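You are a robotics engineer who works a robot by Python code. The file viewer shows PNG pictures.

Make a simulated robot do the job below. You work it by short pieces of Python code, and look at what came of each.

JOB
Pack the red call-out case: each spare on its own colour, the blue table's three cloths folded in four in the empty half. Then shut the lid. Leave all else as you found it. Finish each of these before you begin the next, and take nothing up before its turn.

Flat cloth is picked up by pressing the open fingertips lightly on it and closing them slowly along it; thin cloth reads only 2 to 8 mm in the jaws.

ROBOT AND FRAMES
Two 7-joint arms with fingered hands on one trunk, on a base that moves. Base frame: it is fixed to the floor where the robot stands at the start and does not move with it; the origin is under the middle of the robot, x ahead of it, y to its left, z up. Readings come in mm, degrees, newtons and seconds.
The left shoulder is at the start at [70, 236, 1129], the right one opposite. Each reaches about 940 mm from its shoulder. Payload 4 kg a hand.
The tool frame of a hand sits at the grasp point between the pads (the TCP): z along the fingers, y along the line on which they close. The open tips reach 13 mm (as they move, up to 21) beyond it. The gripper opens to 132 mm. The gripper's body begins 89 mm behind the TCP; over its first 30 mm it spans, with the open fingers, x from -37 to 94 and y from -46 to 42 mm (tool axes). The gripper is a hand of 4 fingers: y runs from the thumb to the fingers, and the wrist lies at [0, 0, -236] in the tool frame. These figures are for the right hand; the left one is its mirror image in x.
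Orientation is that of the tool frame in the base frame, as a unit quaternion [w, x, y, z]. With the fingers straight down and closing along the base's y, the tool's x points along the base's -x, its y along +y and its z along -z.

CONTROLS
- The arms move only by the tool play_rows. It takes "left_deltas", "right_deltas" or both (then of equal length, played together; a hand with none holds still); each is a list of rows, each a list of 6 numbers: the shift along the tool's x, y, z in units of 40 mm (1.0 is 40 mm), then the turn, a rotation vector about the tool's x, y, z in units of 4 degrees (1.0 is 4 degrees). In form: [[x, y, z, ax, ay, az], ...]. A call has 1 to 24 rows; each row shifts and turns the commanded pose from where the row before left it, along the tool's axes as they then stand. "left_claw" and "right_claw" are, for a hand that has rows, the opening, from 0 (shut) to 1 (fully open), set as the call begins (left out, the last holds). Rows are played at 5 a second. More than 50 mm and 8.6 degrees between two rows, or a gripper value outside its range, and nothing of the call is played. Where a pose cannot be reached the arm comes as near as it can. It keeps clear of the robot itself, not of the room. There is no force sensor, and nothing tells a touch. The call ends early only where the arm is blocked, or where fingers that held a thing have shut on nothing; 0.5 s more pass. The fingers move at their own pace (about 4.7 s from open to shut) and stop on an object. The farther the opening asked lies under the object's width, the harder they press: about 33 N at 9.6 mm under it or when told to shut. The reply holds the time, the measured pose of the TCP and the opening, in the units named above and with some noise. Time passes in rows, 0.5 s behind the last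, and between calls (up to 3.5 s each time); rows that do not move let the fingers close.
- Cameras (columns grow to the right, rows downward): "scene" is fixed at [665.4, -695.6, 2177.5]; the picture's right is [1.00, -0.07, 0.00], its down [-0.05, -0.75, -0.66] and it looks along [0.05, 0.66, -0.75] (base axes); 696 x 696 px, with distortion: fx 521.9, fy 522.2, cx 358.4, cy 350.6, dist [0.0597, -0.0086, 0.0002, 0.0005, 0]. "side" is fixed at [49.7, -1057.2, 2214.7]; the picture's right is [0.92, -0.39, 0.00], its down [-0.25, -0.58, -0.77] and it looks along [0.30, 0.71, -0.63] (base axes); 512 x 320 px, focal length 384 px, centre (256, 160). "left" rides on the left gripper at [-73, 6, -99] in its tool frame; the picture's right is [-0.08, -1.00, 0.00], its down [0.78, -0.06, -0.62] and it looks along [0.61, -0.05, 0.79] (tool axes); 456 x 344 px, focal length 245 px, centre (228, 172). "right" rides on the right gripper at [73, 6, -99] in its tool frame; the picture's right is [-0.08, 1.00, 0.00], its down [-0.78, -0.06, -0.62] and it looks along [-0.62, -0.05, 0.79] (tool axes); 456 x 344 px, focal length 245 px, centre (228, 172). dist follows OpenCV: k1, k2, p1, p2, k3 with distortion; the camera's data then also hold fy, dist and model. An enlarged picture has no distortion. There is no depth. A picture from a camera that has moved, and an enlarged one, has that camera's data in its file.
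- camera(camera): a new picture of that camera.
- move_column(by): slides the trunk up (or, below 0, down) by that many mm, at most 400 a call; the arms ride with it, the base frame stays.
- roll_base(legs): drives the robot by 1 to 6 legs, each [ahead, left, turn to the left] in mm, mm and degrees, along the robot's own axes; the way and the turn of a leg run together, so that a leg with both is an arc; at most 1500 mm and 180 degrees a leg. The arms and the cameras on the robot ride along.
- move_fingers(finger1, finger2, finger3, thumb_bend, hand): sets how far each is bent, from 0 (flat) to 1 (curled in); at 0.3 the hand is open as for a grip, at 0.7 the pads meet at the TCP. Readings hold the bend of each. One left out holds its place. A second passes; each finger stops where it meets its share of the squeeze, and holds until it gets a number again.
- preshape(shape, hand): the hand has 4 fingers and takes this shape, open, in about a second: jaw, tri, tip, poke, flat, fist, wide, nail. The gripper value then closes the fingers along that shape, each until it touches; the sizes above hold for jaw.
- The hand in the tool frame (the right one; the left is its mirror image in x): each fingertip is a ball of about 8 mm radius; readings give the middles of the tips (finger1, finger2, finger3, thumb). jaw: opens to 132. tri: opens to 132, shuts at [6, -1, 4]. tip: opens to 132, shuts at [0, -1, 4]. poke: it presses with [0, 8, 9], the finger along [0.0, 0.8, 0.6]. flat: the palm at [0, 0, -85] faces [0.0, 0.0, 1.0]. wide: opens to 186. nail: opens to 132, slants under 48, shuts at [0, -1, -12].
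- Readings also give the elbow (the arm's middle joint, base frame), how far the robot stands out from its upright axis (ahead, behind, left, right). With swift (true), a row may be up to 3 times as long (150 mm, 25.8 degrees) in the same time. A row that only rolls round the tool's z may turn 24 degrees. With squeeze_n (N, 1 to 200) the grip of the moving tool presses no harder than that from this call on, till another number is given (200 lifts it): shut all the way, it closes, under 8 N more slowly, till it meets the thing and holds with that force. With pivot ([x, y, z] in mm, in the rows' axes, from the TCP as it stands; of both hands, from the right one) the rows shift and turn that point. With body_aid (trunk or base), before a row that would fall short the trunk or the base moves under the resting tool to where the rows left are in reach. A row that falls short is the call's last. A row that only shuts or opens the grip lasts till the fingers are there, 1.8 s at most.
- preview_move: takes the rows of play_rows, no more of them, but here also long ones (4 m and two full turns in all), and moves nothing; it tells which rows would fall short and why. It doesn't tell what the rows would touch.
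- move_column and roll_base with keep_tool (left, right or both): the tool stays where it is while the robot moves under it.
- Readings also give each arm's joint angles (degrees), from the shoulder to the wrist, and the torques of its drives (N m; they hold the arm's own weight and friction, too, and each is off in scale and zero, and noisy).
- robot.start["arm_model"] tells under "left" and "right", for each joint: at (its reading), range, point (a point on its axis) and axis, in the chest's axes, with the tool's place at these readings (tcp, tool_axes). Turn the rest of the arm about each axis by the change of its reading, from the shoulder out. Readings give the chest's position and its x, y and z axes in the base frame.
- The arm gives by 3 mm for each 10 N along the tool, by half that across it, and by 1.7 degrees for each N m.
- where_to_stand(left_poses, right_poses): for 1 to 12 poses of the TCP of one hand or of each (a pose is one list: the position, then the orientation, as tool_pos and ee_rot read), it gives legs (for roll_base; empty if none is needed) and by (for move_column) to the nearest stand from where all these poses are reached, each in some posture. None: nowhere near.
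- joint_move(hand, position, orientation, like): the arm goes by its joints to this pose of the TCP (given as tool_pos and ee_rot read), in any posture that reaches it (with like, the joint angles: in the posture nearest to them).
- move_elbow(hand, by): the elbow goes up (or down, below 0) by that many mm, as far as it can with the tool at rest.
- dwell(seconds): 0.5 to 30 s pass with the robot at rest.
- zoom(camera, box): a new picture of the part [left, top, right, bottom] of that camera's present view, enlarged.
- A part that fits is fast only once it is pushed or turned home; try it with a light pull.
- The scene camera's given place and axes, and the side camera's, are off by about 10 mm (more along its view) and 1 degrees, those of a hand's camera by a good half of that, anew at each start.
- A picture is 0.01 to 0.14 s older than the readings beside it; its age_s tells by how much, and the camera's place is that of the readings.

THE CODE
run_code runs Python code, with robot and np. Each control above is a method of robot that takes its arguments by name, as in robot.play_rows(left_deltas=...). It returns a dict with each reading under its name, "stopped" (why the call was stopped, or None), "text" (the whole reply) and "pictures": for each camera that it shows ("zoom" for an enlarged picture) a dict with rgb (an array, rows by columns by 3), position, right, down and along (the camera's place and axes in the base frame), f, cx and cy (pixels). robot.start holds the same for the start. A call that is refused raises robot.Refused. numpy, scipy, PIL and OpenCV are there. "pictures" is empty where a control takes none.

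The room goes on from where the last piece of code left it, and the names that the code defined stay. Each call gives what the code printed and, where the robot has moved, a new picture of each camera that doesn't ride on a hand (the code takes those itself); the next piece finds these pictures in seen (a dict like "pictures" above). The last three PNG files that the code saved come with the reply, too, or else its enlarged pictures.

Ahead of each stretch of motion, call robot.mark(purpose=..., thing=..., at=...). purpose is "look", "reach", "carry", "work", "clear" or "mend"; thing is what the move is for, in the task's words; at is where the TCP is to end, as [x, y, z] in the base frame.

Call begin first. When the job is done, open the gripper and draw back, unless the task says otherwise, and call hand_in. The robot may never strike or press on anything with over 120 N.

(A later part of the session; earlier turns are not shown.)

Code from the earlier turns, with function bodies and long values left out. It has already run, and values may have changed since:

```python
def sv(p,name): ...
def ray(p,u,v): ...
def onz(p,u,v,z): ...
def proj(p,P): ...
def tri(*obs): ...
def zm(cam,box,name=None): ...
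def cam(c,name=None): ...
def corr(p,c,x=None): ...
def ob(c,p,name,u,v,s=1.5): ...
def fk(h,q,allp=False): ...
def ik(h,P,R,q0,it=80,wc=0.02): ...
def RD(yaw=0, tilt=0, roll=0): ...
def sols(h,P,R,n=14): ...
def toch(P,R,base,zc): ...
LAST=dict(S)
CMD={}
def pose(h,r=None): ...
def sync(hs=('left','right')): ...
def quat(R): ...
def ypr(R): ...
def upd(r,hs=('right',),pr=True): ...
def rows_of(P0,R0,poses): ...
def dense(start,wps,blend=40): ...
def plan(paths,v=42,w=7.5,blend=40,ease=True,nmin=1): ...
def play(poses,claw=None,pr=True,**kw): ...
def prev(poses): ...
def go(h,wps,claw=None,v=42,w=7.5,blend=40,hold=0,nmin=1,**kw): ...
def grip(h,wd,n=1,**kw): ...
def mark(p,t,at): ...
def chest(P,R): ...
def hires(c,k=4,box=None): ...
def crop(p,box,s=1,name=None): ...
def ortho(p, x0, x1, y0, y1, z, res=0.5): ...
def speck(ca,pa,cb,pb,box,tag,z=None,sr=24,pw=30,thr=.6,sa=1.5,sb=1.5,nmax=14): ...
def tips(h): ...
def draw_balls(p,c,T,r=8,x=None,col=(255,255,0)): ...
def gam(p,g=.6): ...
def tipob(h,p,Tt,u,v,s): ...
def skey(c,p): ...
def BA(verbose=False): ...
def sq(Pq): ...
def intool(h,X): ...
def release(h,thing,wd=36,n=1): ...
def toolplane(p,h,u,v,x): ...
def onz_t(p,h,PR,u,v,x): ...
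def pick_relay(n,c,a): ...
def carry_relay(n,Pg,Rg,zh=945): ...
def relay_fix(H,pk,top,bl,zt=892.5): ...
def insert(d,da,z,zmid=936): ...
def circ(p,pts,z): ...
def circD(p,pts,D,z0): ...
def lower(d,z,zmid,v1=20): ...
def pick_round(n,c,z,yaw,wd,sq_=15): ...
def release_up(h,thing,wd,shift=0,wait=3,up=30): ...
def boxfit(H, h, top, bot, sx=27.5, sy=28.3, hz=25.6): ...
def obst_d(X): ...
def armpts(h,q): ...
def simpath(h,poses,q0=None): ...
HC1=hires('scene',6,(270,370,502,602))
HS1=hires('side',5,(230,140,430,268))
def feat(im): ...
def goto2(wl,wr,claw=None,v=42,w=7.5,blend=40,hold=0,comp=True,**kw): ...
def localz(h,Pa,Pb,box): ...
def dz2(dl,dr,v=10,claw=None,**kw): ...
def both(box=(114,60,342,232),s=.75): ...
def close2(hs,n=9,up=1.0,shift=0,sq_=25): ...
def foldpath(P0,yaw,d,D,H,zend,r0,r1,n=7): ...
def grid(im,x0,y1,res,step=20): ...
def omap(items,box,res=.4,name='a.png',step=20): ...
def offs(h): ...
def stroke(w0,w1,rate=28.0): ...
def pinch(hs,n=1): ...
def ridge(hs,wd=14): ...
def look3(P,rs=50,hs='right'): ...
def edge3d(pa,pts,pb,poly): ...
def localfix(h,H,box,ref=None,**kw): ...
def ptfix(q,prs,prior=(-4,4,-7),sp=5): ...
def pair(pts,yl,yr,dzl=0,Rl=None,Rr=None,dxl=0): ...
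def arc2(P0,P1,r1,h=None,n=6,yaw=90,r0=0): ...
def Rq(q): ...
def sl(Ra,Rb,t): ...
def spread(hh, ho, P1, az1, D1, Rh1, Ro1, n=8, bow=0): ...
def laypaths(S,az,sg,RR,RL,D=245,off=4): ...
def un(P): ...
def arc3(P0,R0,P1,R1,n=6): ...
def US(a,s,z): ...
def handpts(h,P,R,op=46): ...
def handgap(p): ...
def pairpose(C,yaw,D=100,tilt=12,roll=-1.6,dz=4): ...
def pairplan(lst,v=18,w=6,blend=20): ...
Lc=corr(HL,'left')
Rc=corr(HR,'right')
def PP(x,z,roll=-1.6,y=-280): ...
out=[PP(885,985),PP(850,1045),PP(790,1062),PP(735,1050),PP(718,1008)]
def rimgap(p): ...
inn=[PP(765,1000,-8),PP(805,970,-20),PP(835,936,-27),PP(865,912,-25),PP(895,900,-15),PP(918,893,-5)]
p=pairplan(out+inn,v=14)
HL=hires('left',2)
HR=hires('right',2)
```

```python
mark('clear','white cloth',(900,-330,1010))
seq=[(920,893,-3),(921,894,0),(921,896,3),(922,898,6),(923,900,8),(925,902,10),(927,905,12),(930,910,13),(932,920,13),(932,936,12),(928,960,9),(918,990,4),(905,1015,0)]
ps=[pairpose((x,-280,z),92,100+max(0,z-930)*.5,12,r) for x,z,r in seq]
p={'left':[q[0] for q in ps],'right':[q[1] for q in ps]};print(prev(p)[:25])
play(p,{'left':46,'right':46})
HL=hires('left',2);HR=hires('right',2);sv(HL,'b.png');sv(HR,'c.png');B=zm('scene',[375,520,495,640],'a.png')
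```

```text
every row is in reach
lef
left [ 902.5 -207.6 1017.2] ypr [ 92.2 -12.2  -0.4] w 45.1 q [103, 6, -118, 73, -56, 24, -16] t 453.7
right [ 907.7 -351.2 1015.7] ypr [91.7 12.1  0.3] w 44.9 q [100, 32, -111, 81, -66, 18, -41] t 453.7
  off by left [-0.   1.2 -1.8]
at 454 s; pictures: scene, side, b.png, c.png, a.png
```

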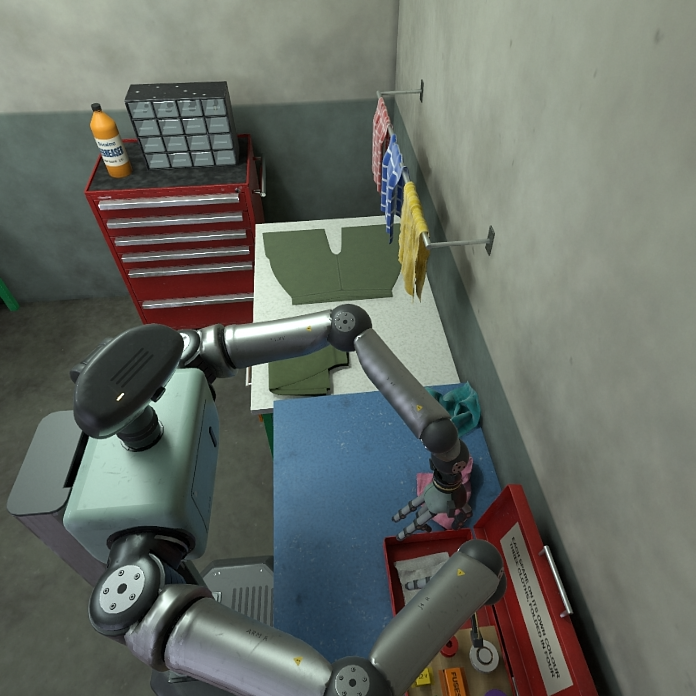

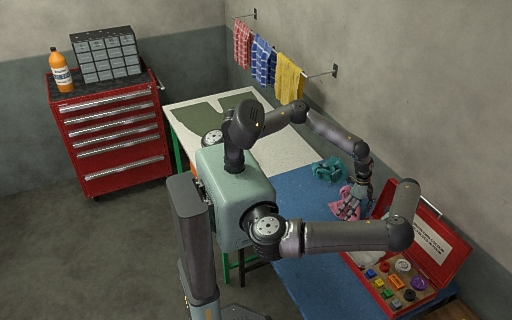

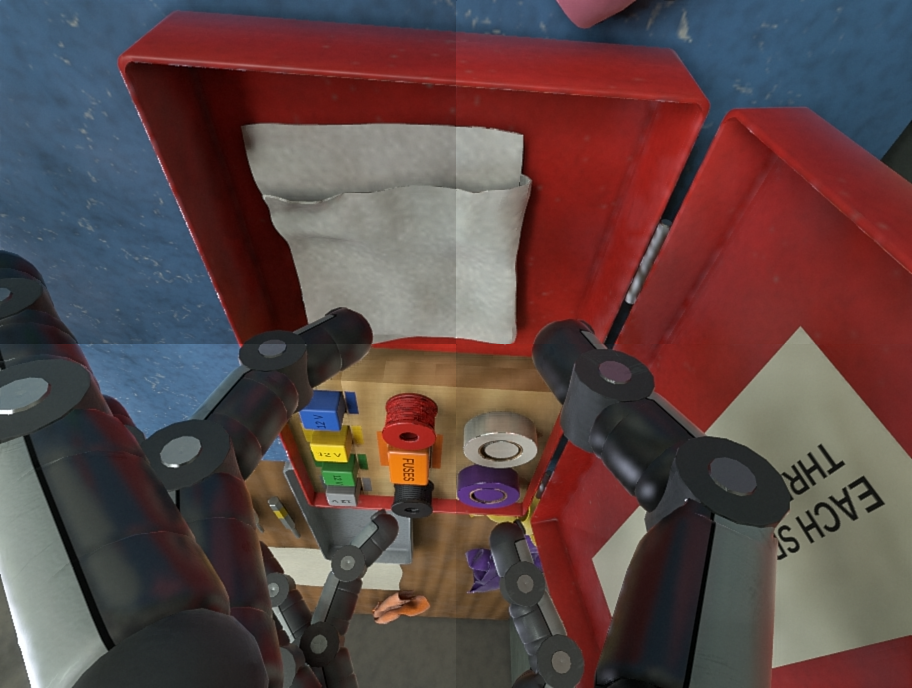

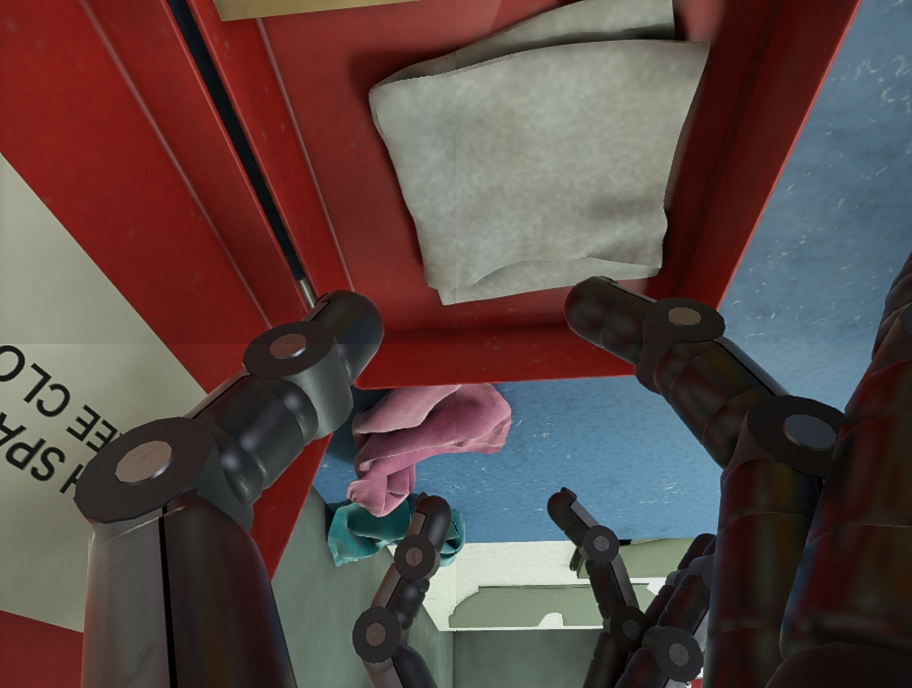

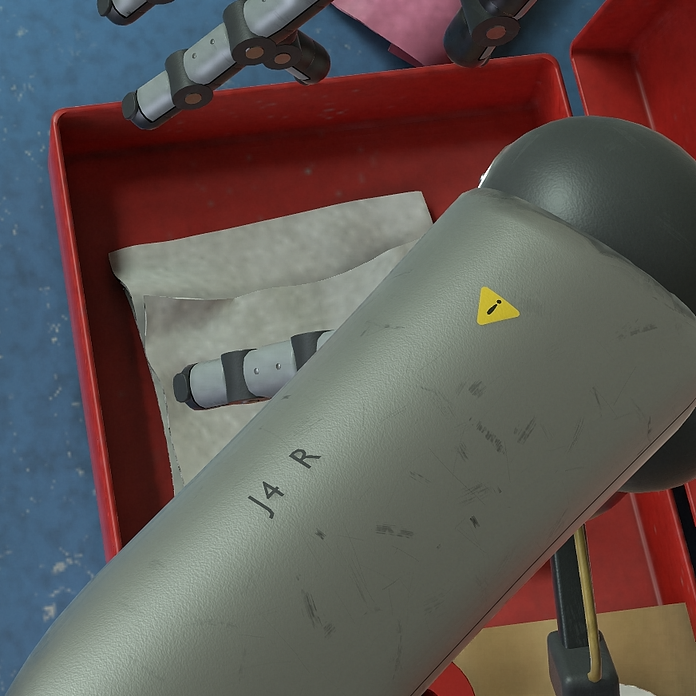

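```python
print({k:(v['rgb'].shape,v.get('cam')) for k,v in (('HC1',HC1),('HS1',HS1))})
def view(p,c,P,r,s,name,g=.8):
    q=corr(p,c);uu,vv=proj(q,P);return crop(gam(q,g),[uu-r,vv-r,uu+r,vv+r],s,name)
V1=view(HC1,'scene',(945,-40,880),300,1.6,'a.png');V2=view(HS1,'side',(945,-40,880),170,2.8,'b.png')
V3=zm('right',[160,180,280,270]);V3=crop(gam(V3,.8),[0,0,9999,9999],2,'c.png')
```

```text
{'HC1': ((1392, 1392, 3), 'scene'), 'HS1': ((640, 1024, 3), 'side')}
at 454 s; pictures: a.png, b.png, c.png
```

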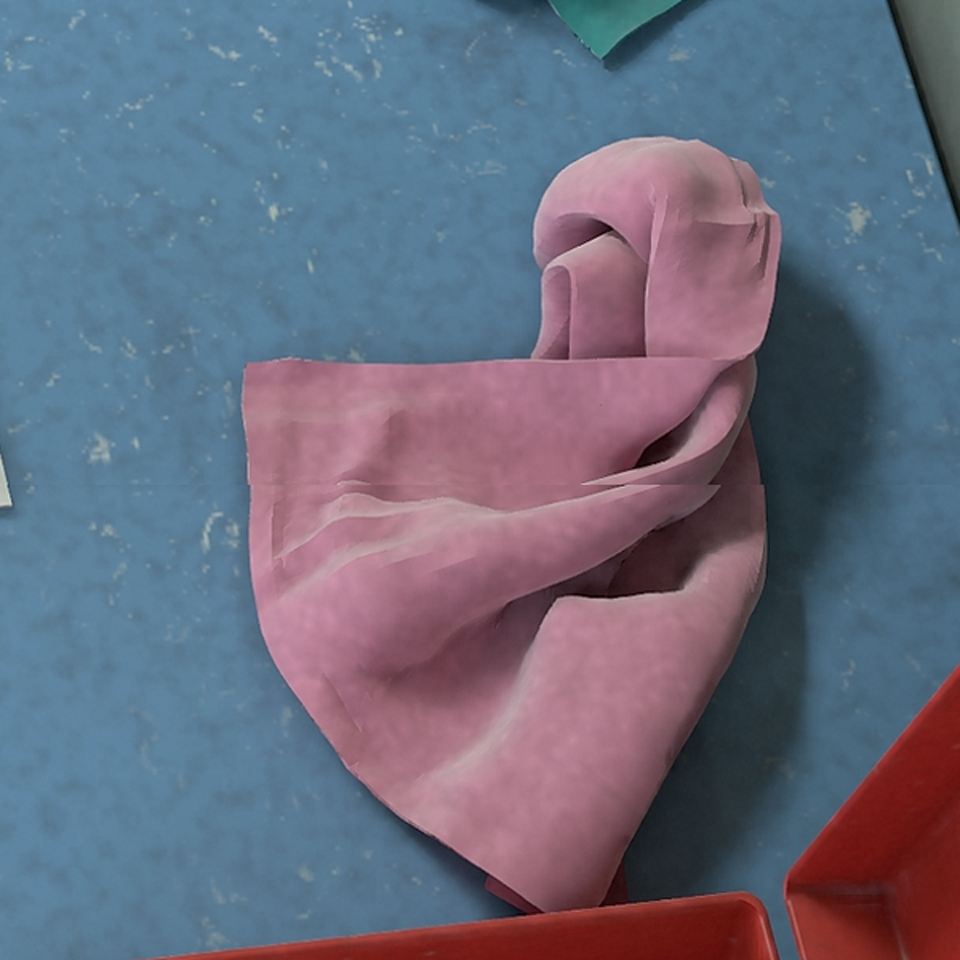

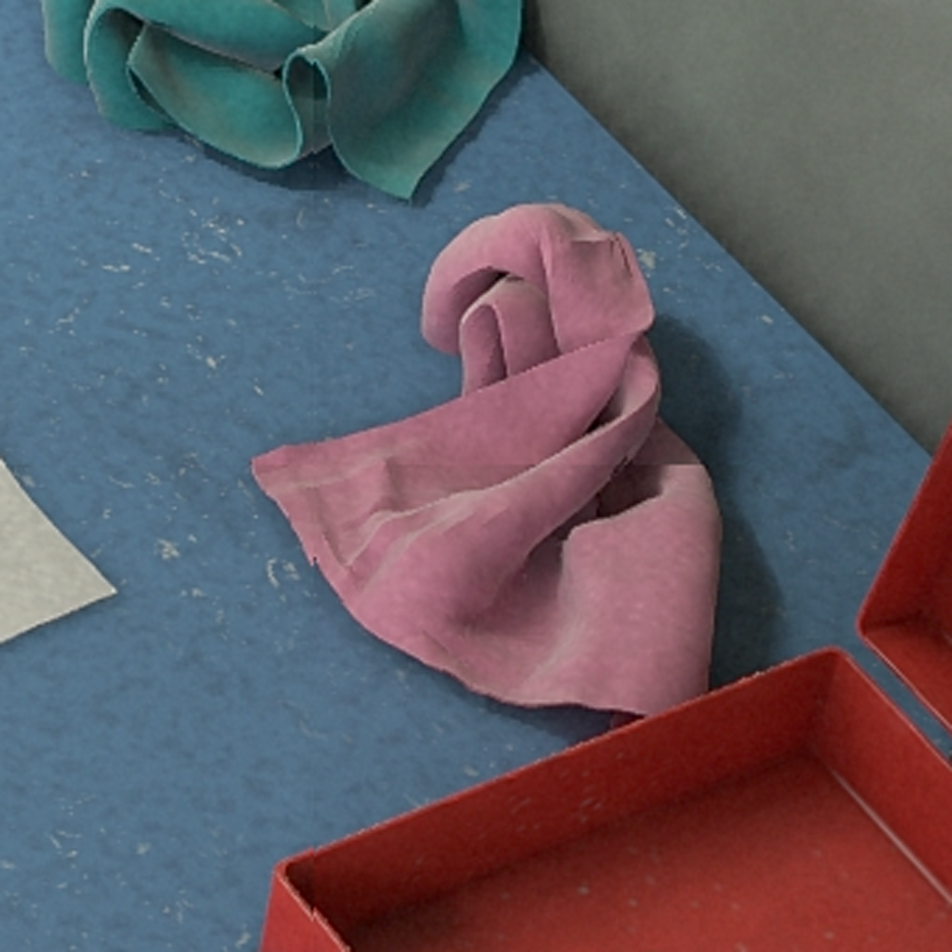

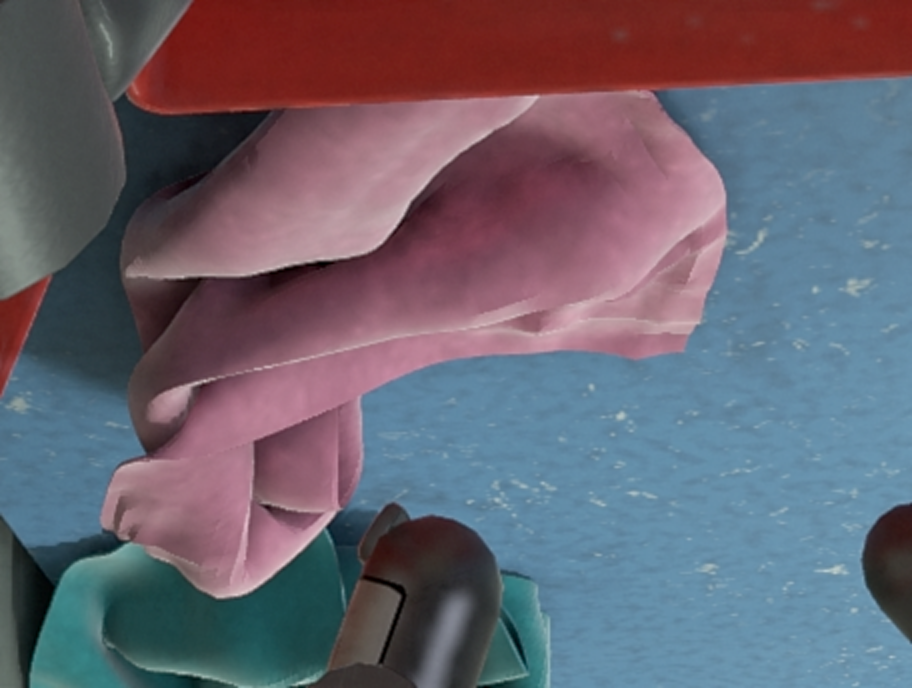

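```python
V1c=V1;V2c=V2
print(tri((V1,245,363),(V2,252,462)),tri((V1,400,365),(V2,370,428)),tri((V1,535,240),(V2,422,310)))
RLp=RD(135,-10,-1.5);T=np.array([912,-11,878.])
mark('reach','pink cloth: corner',T)
p=plan({'left':[(np.array([900,-90,1010.]),RD(115,-10)),(T+[0,0,70],RLp)],'right':[(np.array([830,-320,1060.]),RD(85,35)),(np.array([770,-270,1090.]),RD(80,58))]},v=28,w=7);print(prev(p)[:25],min(handgap(p)))
play(p,{'left':30})
HL=hires('left',2);sv(HL,'b.png');A=zm('scene',[375,520,495,640],'a.png');HR=hires('right',2);sv(HR,'c.png')
```

```text
(array([887.2,   9.7, 864.7]), [0.3, 0.3]) (array([930.7,   3. , 870. ]), [0.0, 0.0]) (array([974.8,  37.6, 877.9]), [1.8, 1.8])
every row is in reach
lef 86
left [912.4  -9.7 946.4] ypr [135.   -9.8  -1.5] w 30.1 q [96, 30, -118, 83, -56, 8, 10] t 457.0
right [ 770.  -269.1 1089.8] ypr [79.7 58.1  0. ] w 44.9 q [81, 68, -96, 122, -28, 16, -24] t 457.0
  off by left [ 0.4  1.3 -1.6]
at 457 s; pictures: scene, side, b.png, a.png, c.png
```

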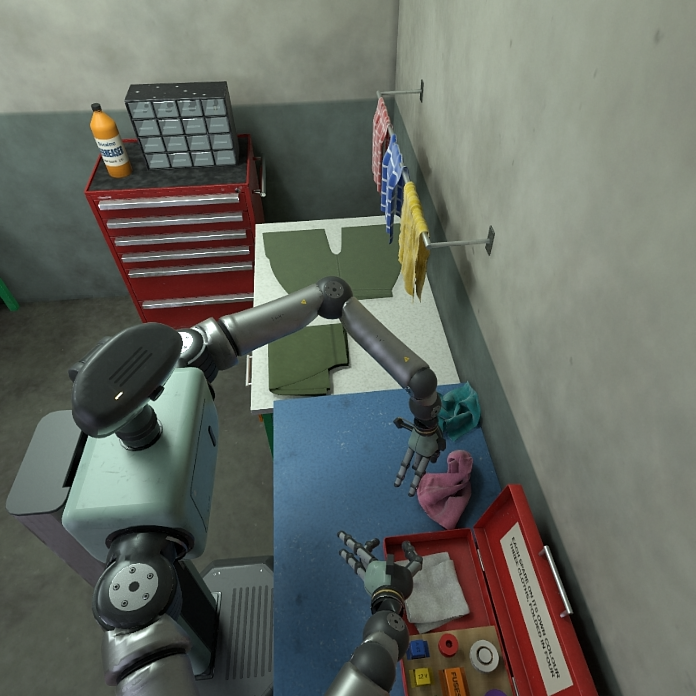

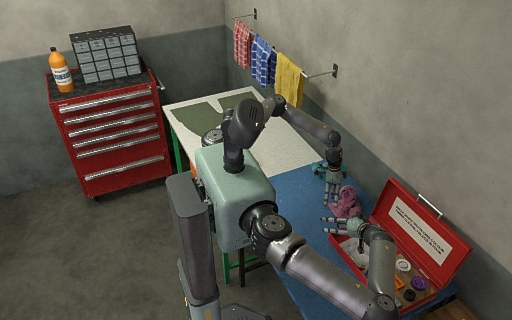

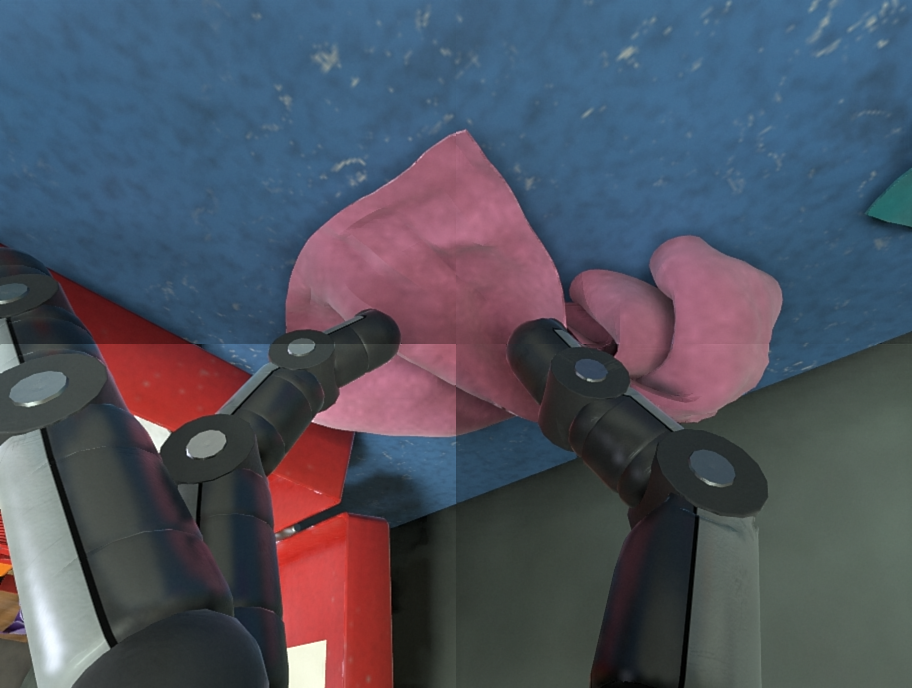

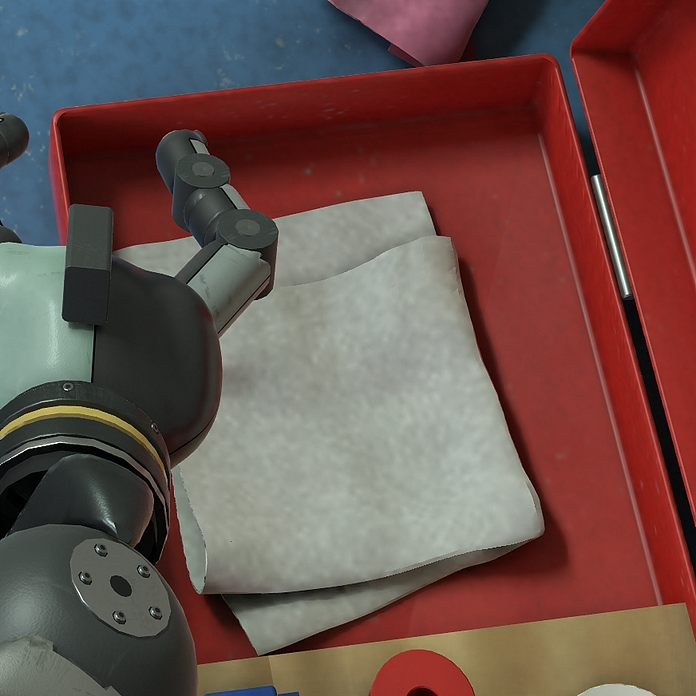

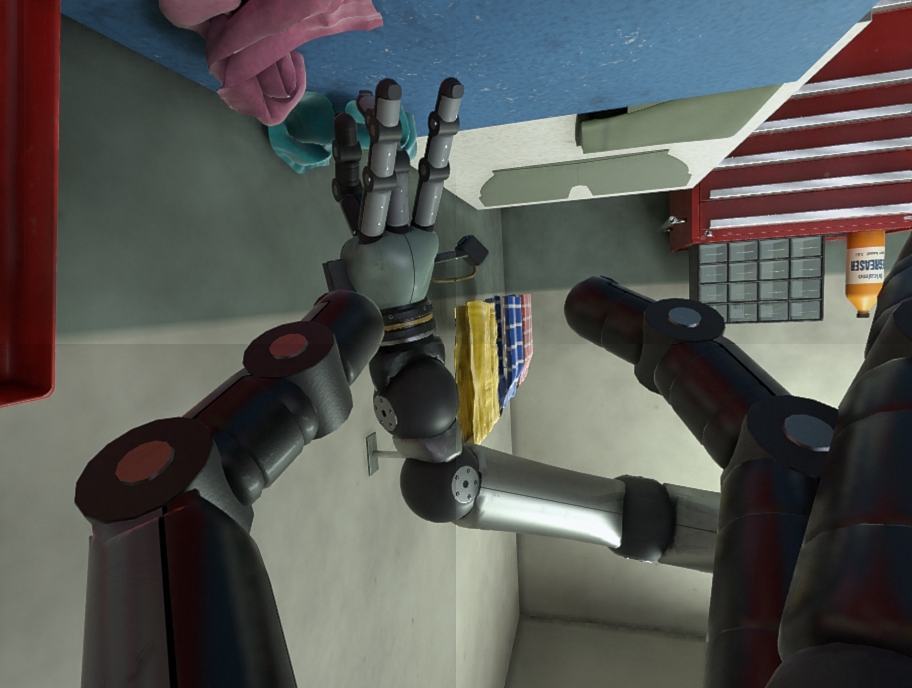

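```python
B=zm('side',[335,228,399,268]);B=crop(gam(B,.8),[0,0,9999,9999],2,'b.png')
A2=zm('scene',[395,575,455,635],'a.png');Ac=corr(A,'scene')
for nm,(a,b,z) in {'upper fold-side tail':(197,592,872),'lower fold-side tail':(260,654,862),'fold corner':(543,535,870),'open fold':(421,191,862),'lower edge pt':(222,595,862)}.items(): print(nm,onz(Ac,a,b,z))
print('upper inner',onz(Ac,110,253,864),'upper outer',onz(Ac,146,296,868),'step',onz(Ac,124,287,861))
```

```text
upper fold-side tail [ 809.8 -359.4  872. ]
lower fold-side tail [ 832.1 -380.8  862. ]
fold corner [ 949.7 -349.   870. ]
open fold [ 929.2 -207.1  862. ]
lower edge pt [ 820.5 -358.6  862. ]
upper inner [ 792.7 -223.4  864. ] upper outer [ 805.1 -243.7  868. ] step [ 797.1 -236.8  861. ]
at 457 s; pictures: b.png, a.png
```

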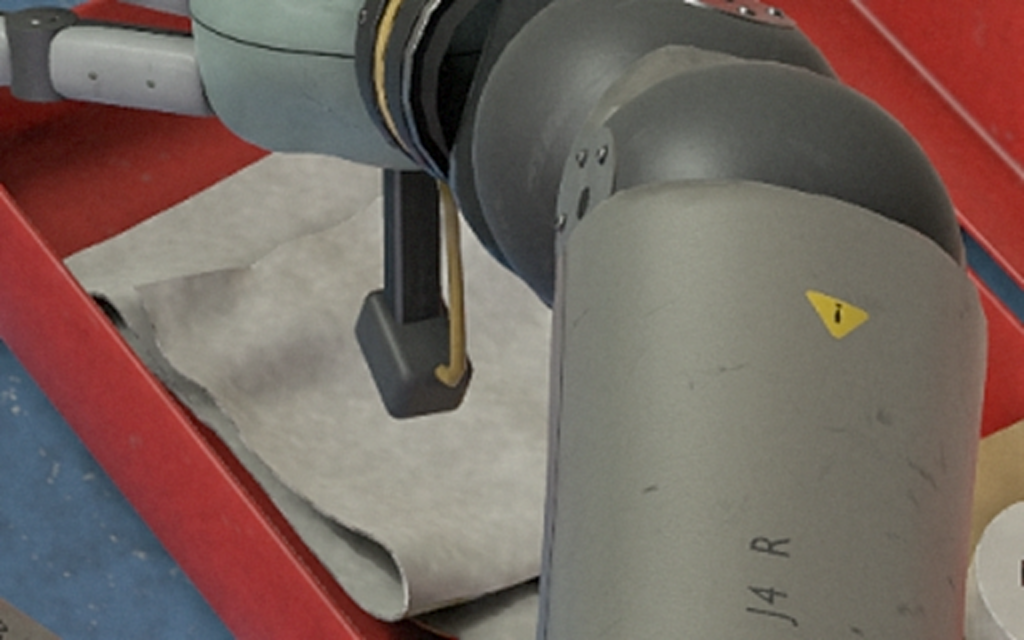

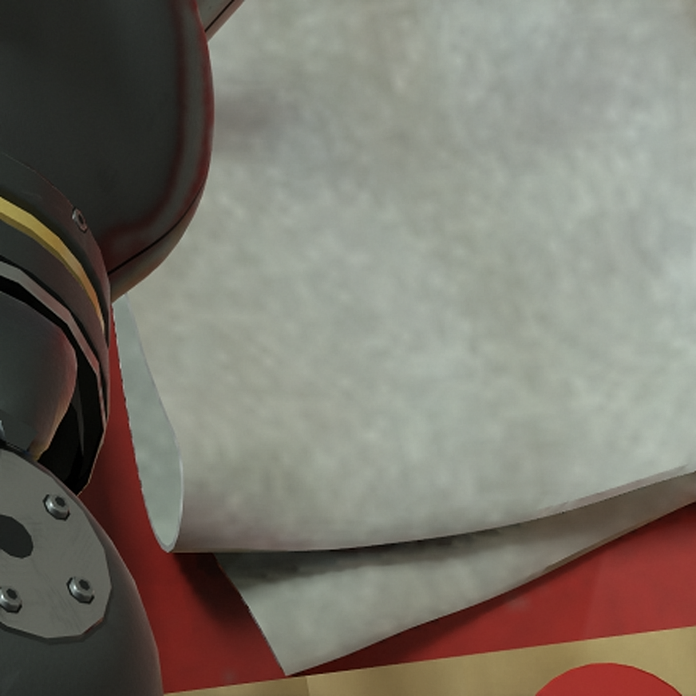

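```python
Lc=corr(HL,'left')
K=onz(Lc,465,129,868);e1=onz(Lc,395,180,867);e2=onz(Lc,512,196,871);print(K,e1,e2,onz(Lc,330,215,867),onz(Lc,550,262,877))
d1=(e1-K)[:2];d2=(e2-K)[:2];d1/=np.linalg.norm(d1);d2/=np.linalg.norm(d2);b=(d1+d2);b/=np.linalg.norm(b);print(np.degrees(np.arctan2(b[1],b[0])),np.degrees(np.arccos(d1@d2)),K[:2]+b*31)
print(tips('left'),LAST['left_fingertips'])
```

```text
[892.6   8.9 868. ] [890.2 -24.  867. ] [921.9   6.8 871. ] [883.7 -55.2 867. ] [952.4   2.6 877. ]
-49.146041776796714 89.88955931448443 [912.9 -14.5]
[[823.4 -62.8 955.9]
 [896.7 -26.4 940. ]
 [854.2 -96.1 964.3]
 [931.3   7.7 942.4]] [[-23.4, 100.8, -11.0], [-0.4, 22.8, 7.0], [22.6, 102.6, -11.5], [0.4, -25.8, 3.4]]
at 457 s; pictures: none, as the robot has not moved
```

```python
RLp=RD(131,-8,-3.5);T=np.array([914.2,-17.8,881.])
go('left',[(T,RLp)],v=16);print(tips('left'))
dz2(-4,None,v=4);dz2(-2.5,None,v=3)
HL=hires('left',4,(114,86,342,258));sv(HL,'b.png')
```

```text
left [914.8 -17.1 879.1] ypr [131.1  -7.7  -3.8] w 30.1 q [90, 24, -122, 72, -51, 13, 3] t 458.7
  off by left [ 0.6  0.7 -1.9]
[[822.8 -63.5 893.5]
 [897.5 -32.6 873.6]
 [851.3 -98.9 900.3]
 [934.7  -1.1 874.1]]
left cmd [914.2 -17.8 877. ] err [0.8 0.9 2.2] tq [16.58, -1.03, 4.12, -1.18, 0.34, 0.53, -0.16] tips z [-11.    7.  -11.5   4.3]
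left cmd [914.2 -17.8 874.5] err [1.7 1.4 3.6] tq [15.71, -1.96, 3.44, -0.59, 0.3, 0.56, -0.15] tips z [-11.    7.  -11.5   3. ]
at 460 s; pictures: scene, side, b.png
```

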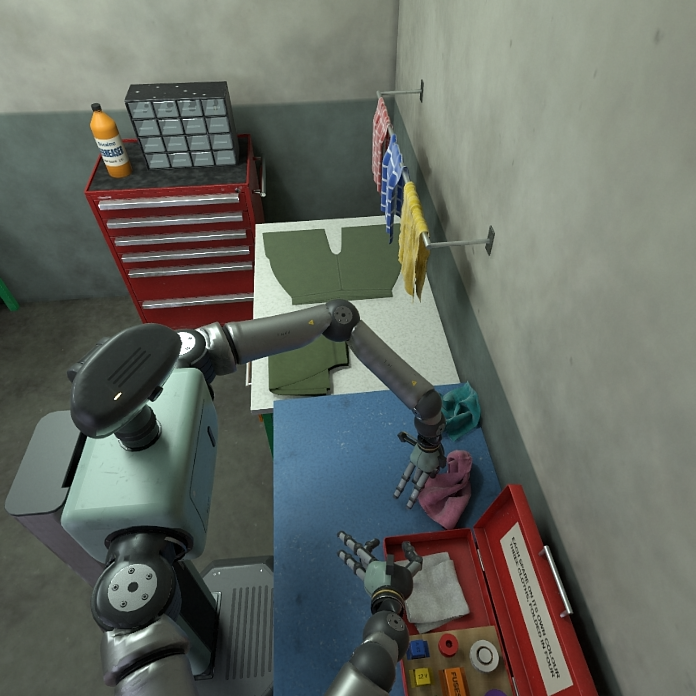

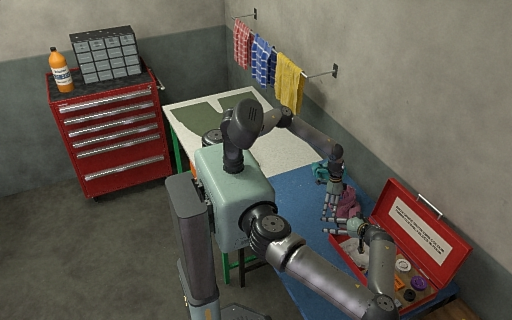

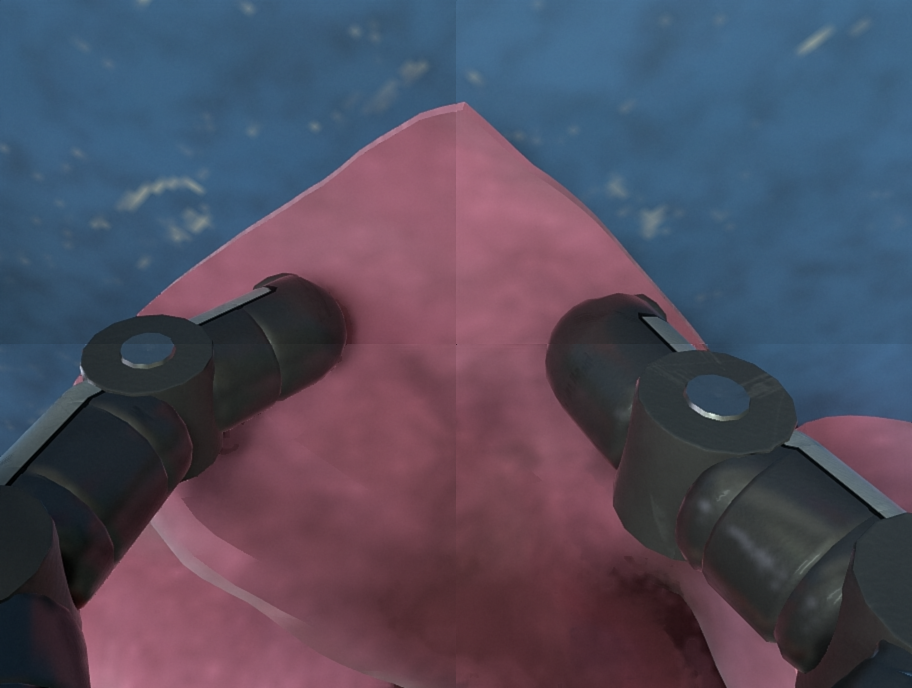

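```python
grip('left',0,3,squeeze_n=12);print(offs('left'),LAST['left_fingertips'])
HL=hires('left',4,(114,86,342,258));sv(HL,'b.png');B=zm('right',[130,0,230,75]);B=crop(B,[0,0,9999,9999],2,'c.png')
```

```text
left [916.1 -16.9 878.7] ypr [131.1  -7.9  -3.6] w 0.0 q [90, 24, -122, 72, -51, 13, 3] t 463.8
  off by left [1.9 0.9 4.2]
[1.9 0.9 4.2] [[-23.4, 86.2, 0.3], [-0.5, 4.1, 6.5], [23.6, 82.8, 1.9], [-0.5, -6.7, 4.3]]
at 464 s; pictures: scene, side, b.png, c.png
```

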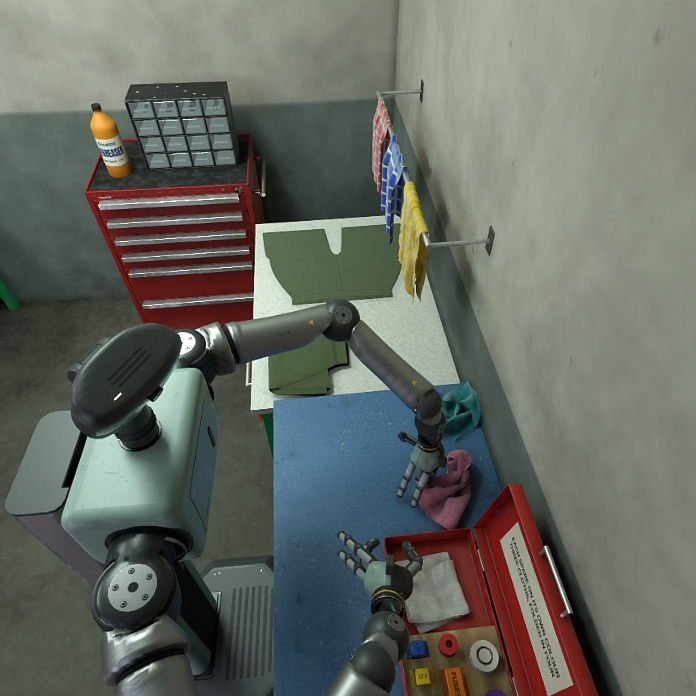

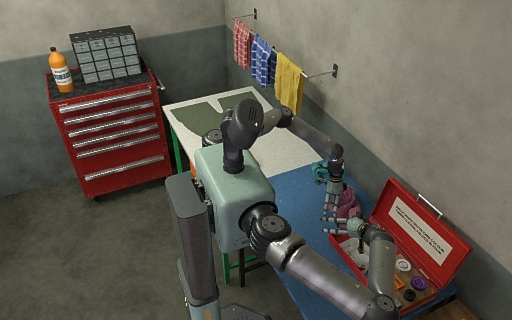

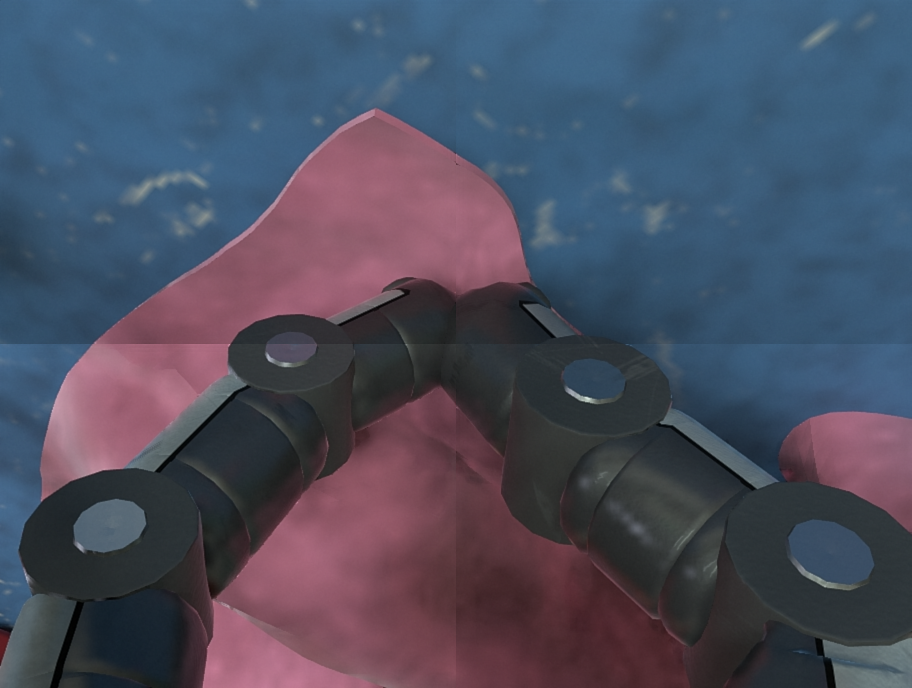

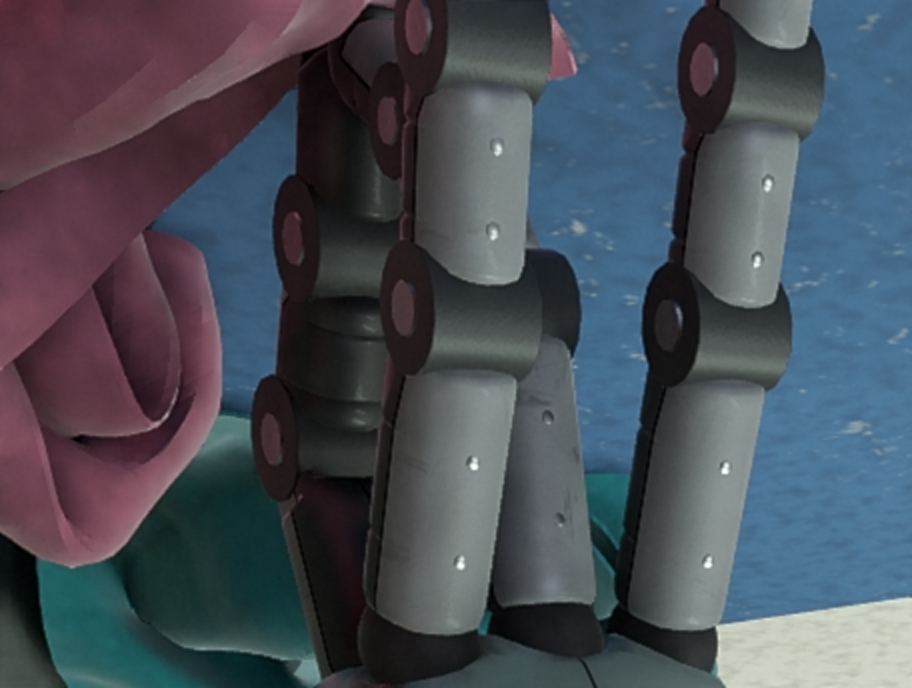

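```python
mark('mend','pink cloth: corner',(915,-25,876))
P0=CMD['left'][0];RLp=RD(131,-8,-1.5)
play({'left':[(P0+[0,0,6],RLp),(P0+[0,-2,14],RLp),(P0+[1,-5,22],RLp),(P0+[2,-7,26],RLp),(P0+[2,-7,26],RLp),(P0+[2,-7,26],RLp)]},{'left':45})
HL=hires('left',2);sv(HL,'b.png');B=zm('side',[315,180,379,220]);B=crop(B,[0,0,9999,9999],2,'c.png');print(tips('left'),LAST['left_fingertips'])
```

```text
left [917.  -24.  898.5] ypr [131.   -7.8  -2. ] w 44.0 q [92, 24, -121, 75, -53, 10, 5] t 465.2
  off by left [ 0.8  0.8 -2. ]
[[ 825.5  -70.5  908.8]
 [ 894.9  -43.6  894.5]
 [ 854.7 -105.6  916.3]
 [ 941.6   -3.8  892.6]] [[-23.2, 100.0, -10.1], [-0.2, 29.4, 5.0], [23.0, 101.0, -11.3], [0.1, -32.0, 4.9]]
at 465 s; pictures: scene, side, b.png, c.png
```

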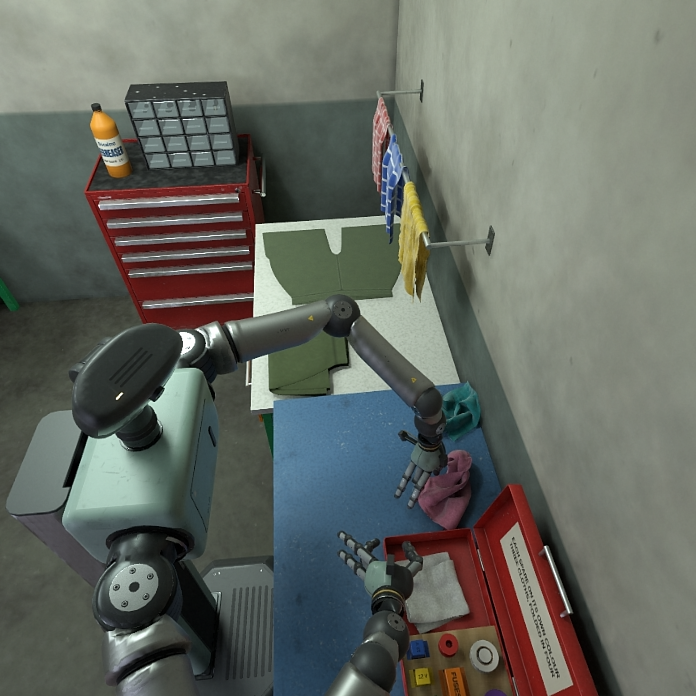

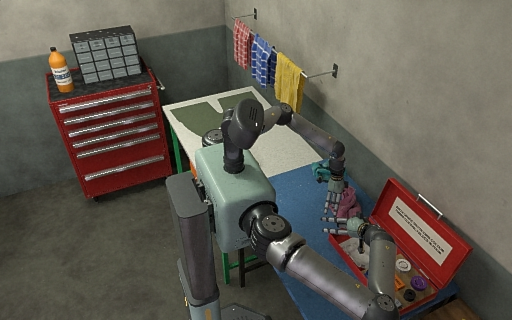

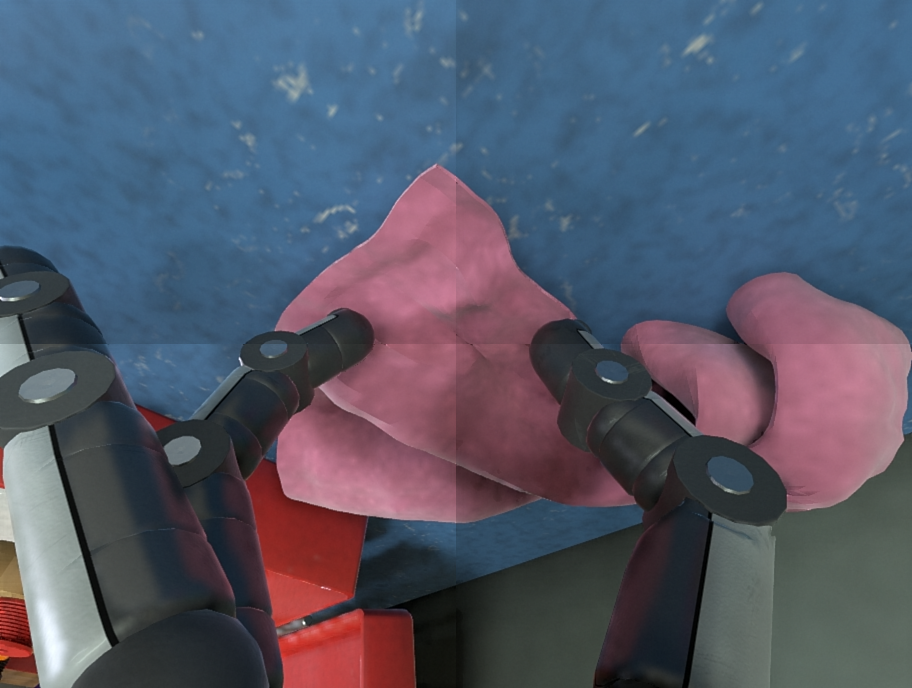

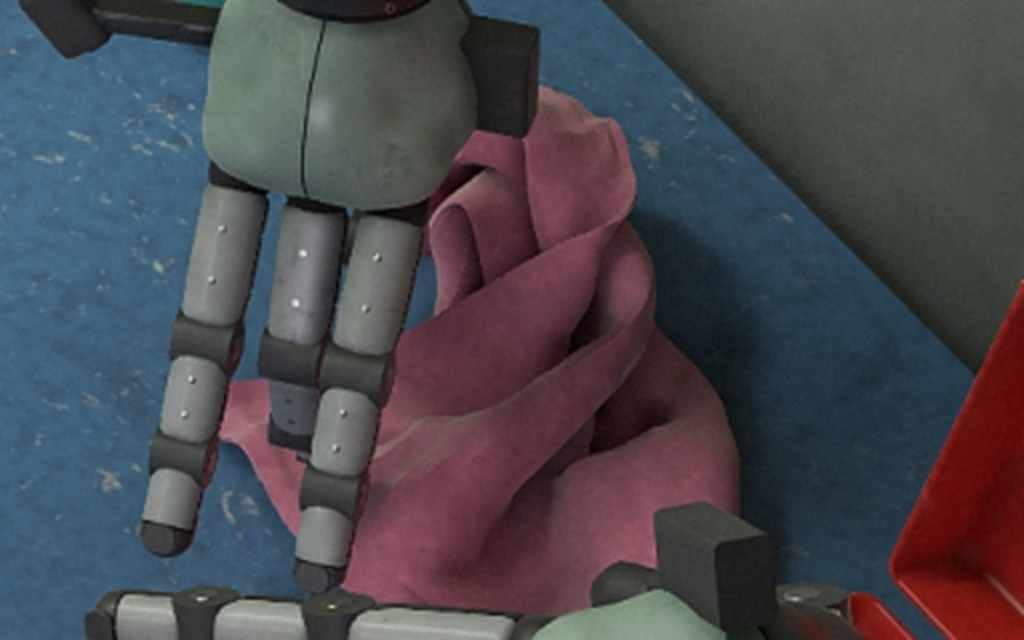

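```python
Lc=corr(HL,'left');a_=np.radians(131);ex=np.array([-np.cos(a_),-np.sin(a_),0]);ey=np.array([-np.sin(a_),np.cos(a_),0]);P0=pose('left')[0]
def loc(X): return np.round([(X-P0)@ex,(X-P0)@ey],1)
print('corner',loc(onz(Lc,437,165,872)),'finger side',[loc(onz(Lc,a,b,868)) for a,b in [(370,238),(325,268),(280,315)]],'thumb side',[loc(onz(Lc,a,b,z)) for a,b,z in [(500,220,872),(520,270,868),(575,315,872)]])
print([loc(t) for t in tips('left')])
```

```text
corner [-40.8   7.4] finger side [array([-14.7,  27. ]), array([-2.2, 42.1]), array([19.8, 60.8])] thumb side [array([-26.4, -10.4]), array([ -7.1, -19. ]), array([  6.1, -38.6])]
[array([-24.9,  99.6]), array([ 0.3, 29.6]), array([ 20.7, 100.6]), array([  0.9, -31.8])]
at 465 s; pictures: none, as the robot has not moved
```

```python
T=P0+ex*5+ey*7.5-[0.8,0.8,0];T[2]=882
go('left',[(T,RLp)],v=9)
dz2(-4,None,v=4);dz2(-3,None,v=3);print(ypr(pose('left')[1]))
HL=hires('left',4,(114,86,342,258));sv(HL,'b.png')
```

```text
left [913.9 -33.  880. ] ypr [131.   -7.8  -2. ] w 44.2 q [90, 23, -121, 74, -52, 9, 5] t 466.3
  off by left [ 0.1  0.5 -2. ]
left cmd [913.8 -33.5 878. ] err [0.8 0.4 0.5] tq [18.61, -0.8, 4.11, -1.38, 0.05, 0.27, -0.13] tips z [-10.1   5.  -11.3   2.6]
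left cmd [913.8 -33.5 875. ] err [1.  0.6 2.8] tq [15.69, -1.02, 3.4, -1.45, 0.4, 0.25, -0.23] tips z [-10.1   5.  -11.3   2.8]
[130.8  -8.1  -1.5]
at 468 s; pictures: scene, side, b.png
```

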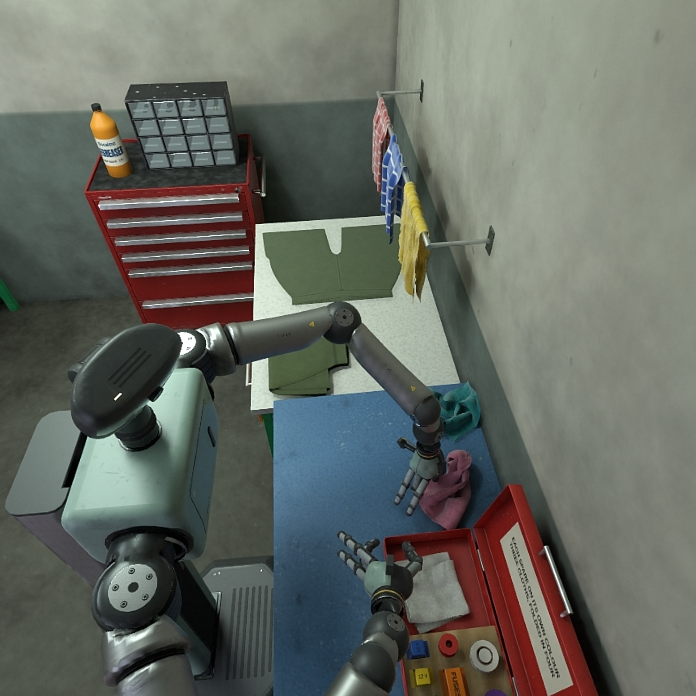

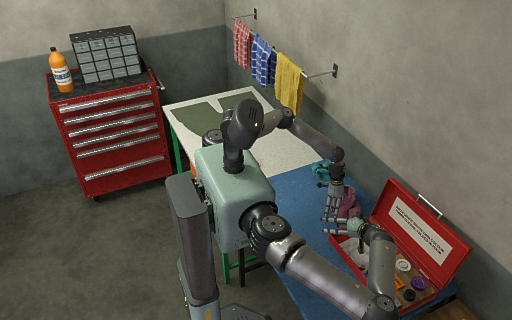

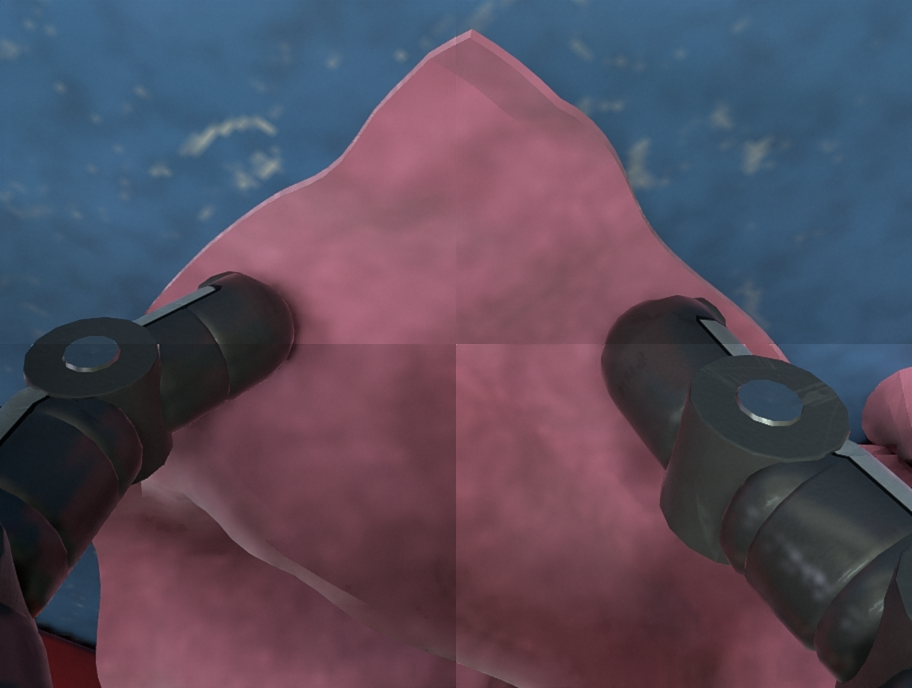

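```python
grip('left',14,2,squeeze_n=12);print(offs('left'),LAST['left_fingertips'])
HL=hires('left',4,(114,86,342,258));sv(HL,'b.png')
```

```text
left [915.2 -33.4 876.2] ypr [130.9  -7.9  -1.6] w 11.4 q [89, 22, -121, 73, -51, 9, 5] t 469.8
[1.4 0.1 1.2] [[-23.0, 88.2, -1.4], [0.1, 8.2, 2.6], [23.4, 88.1, -2.0], [0.0, -12.8, 0.6]]
at 470 s; pictures: scene, side, b.png
```

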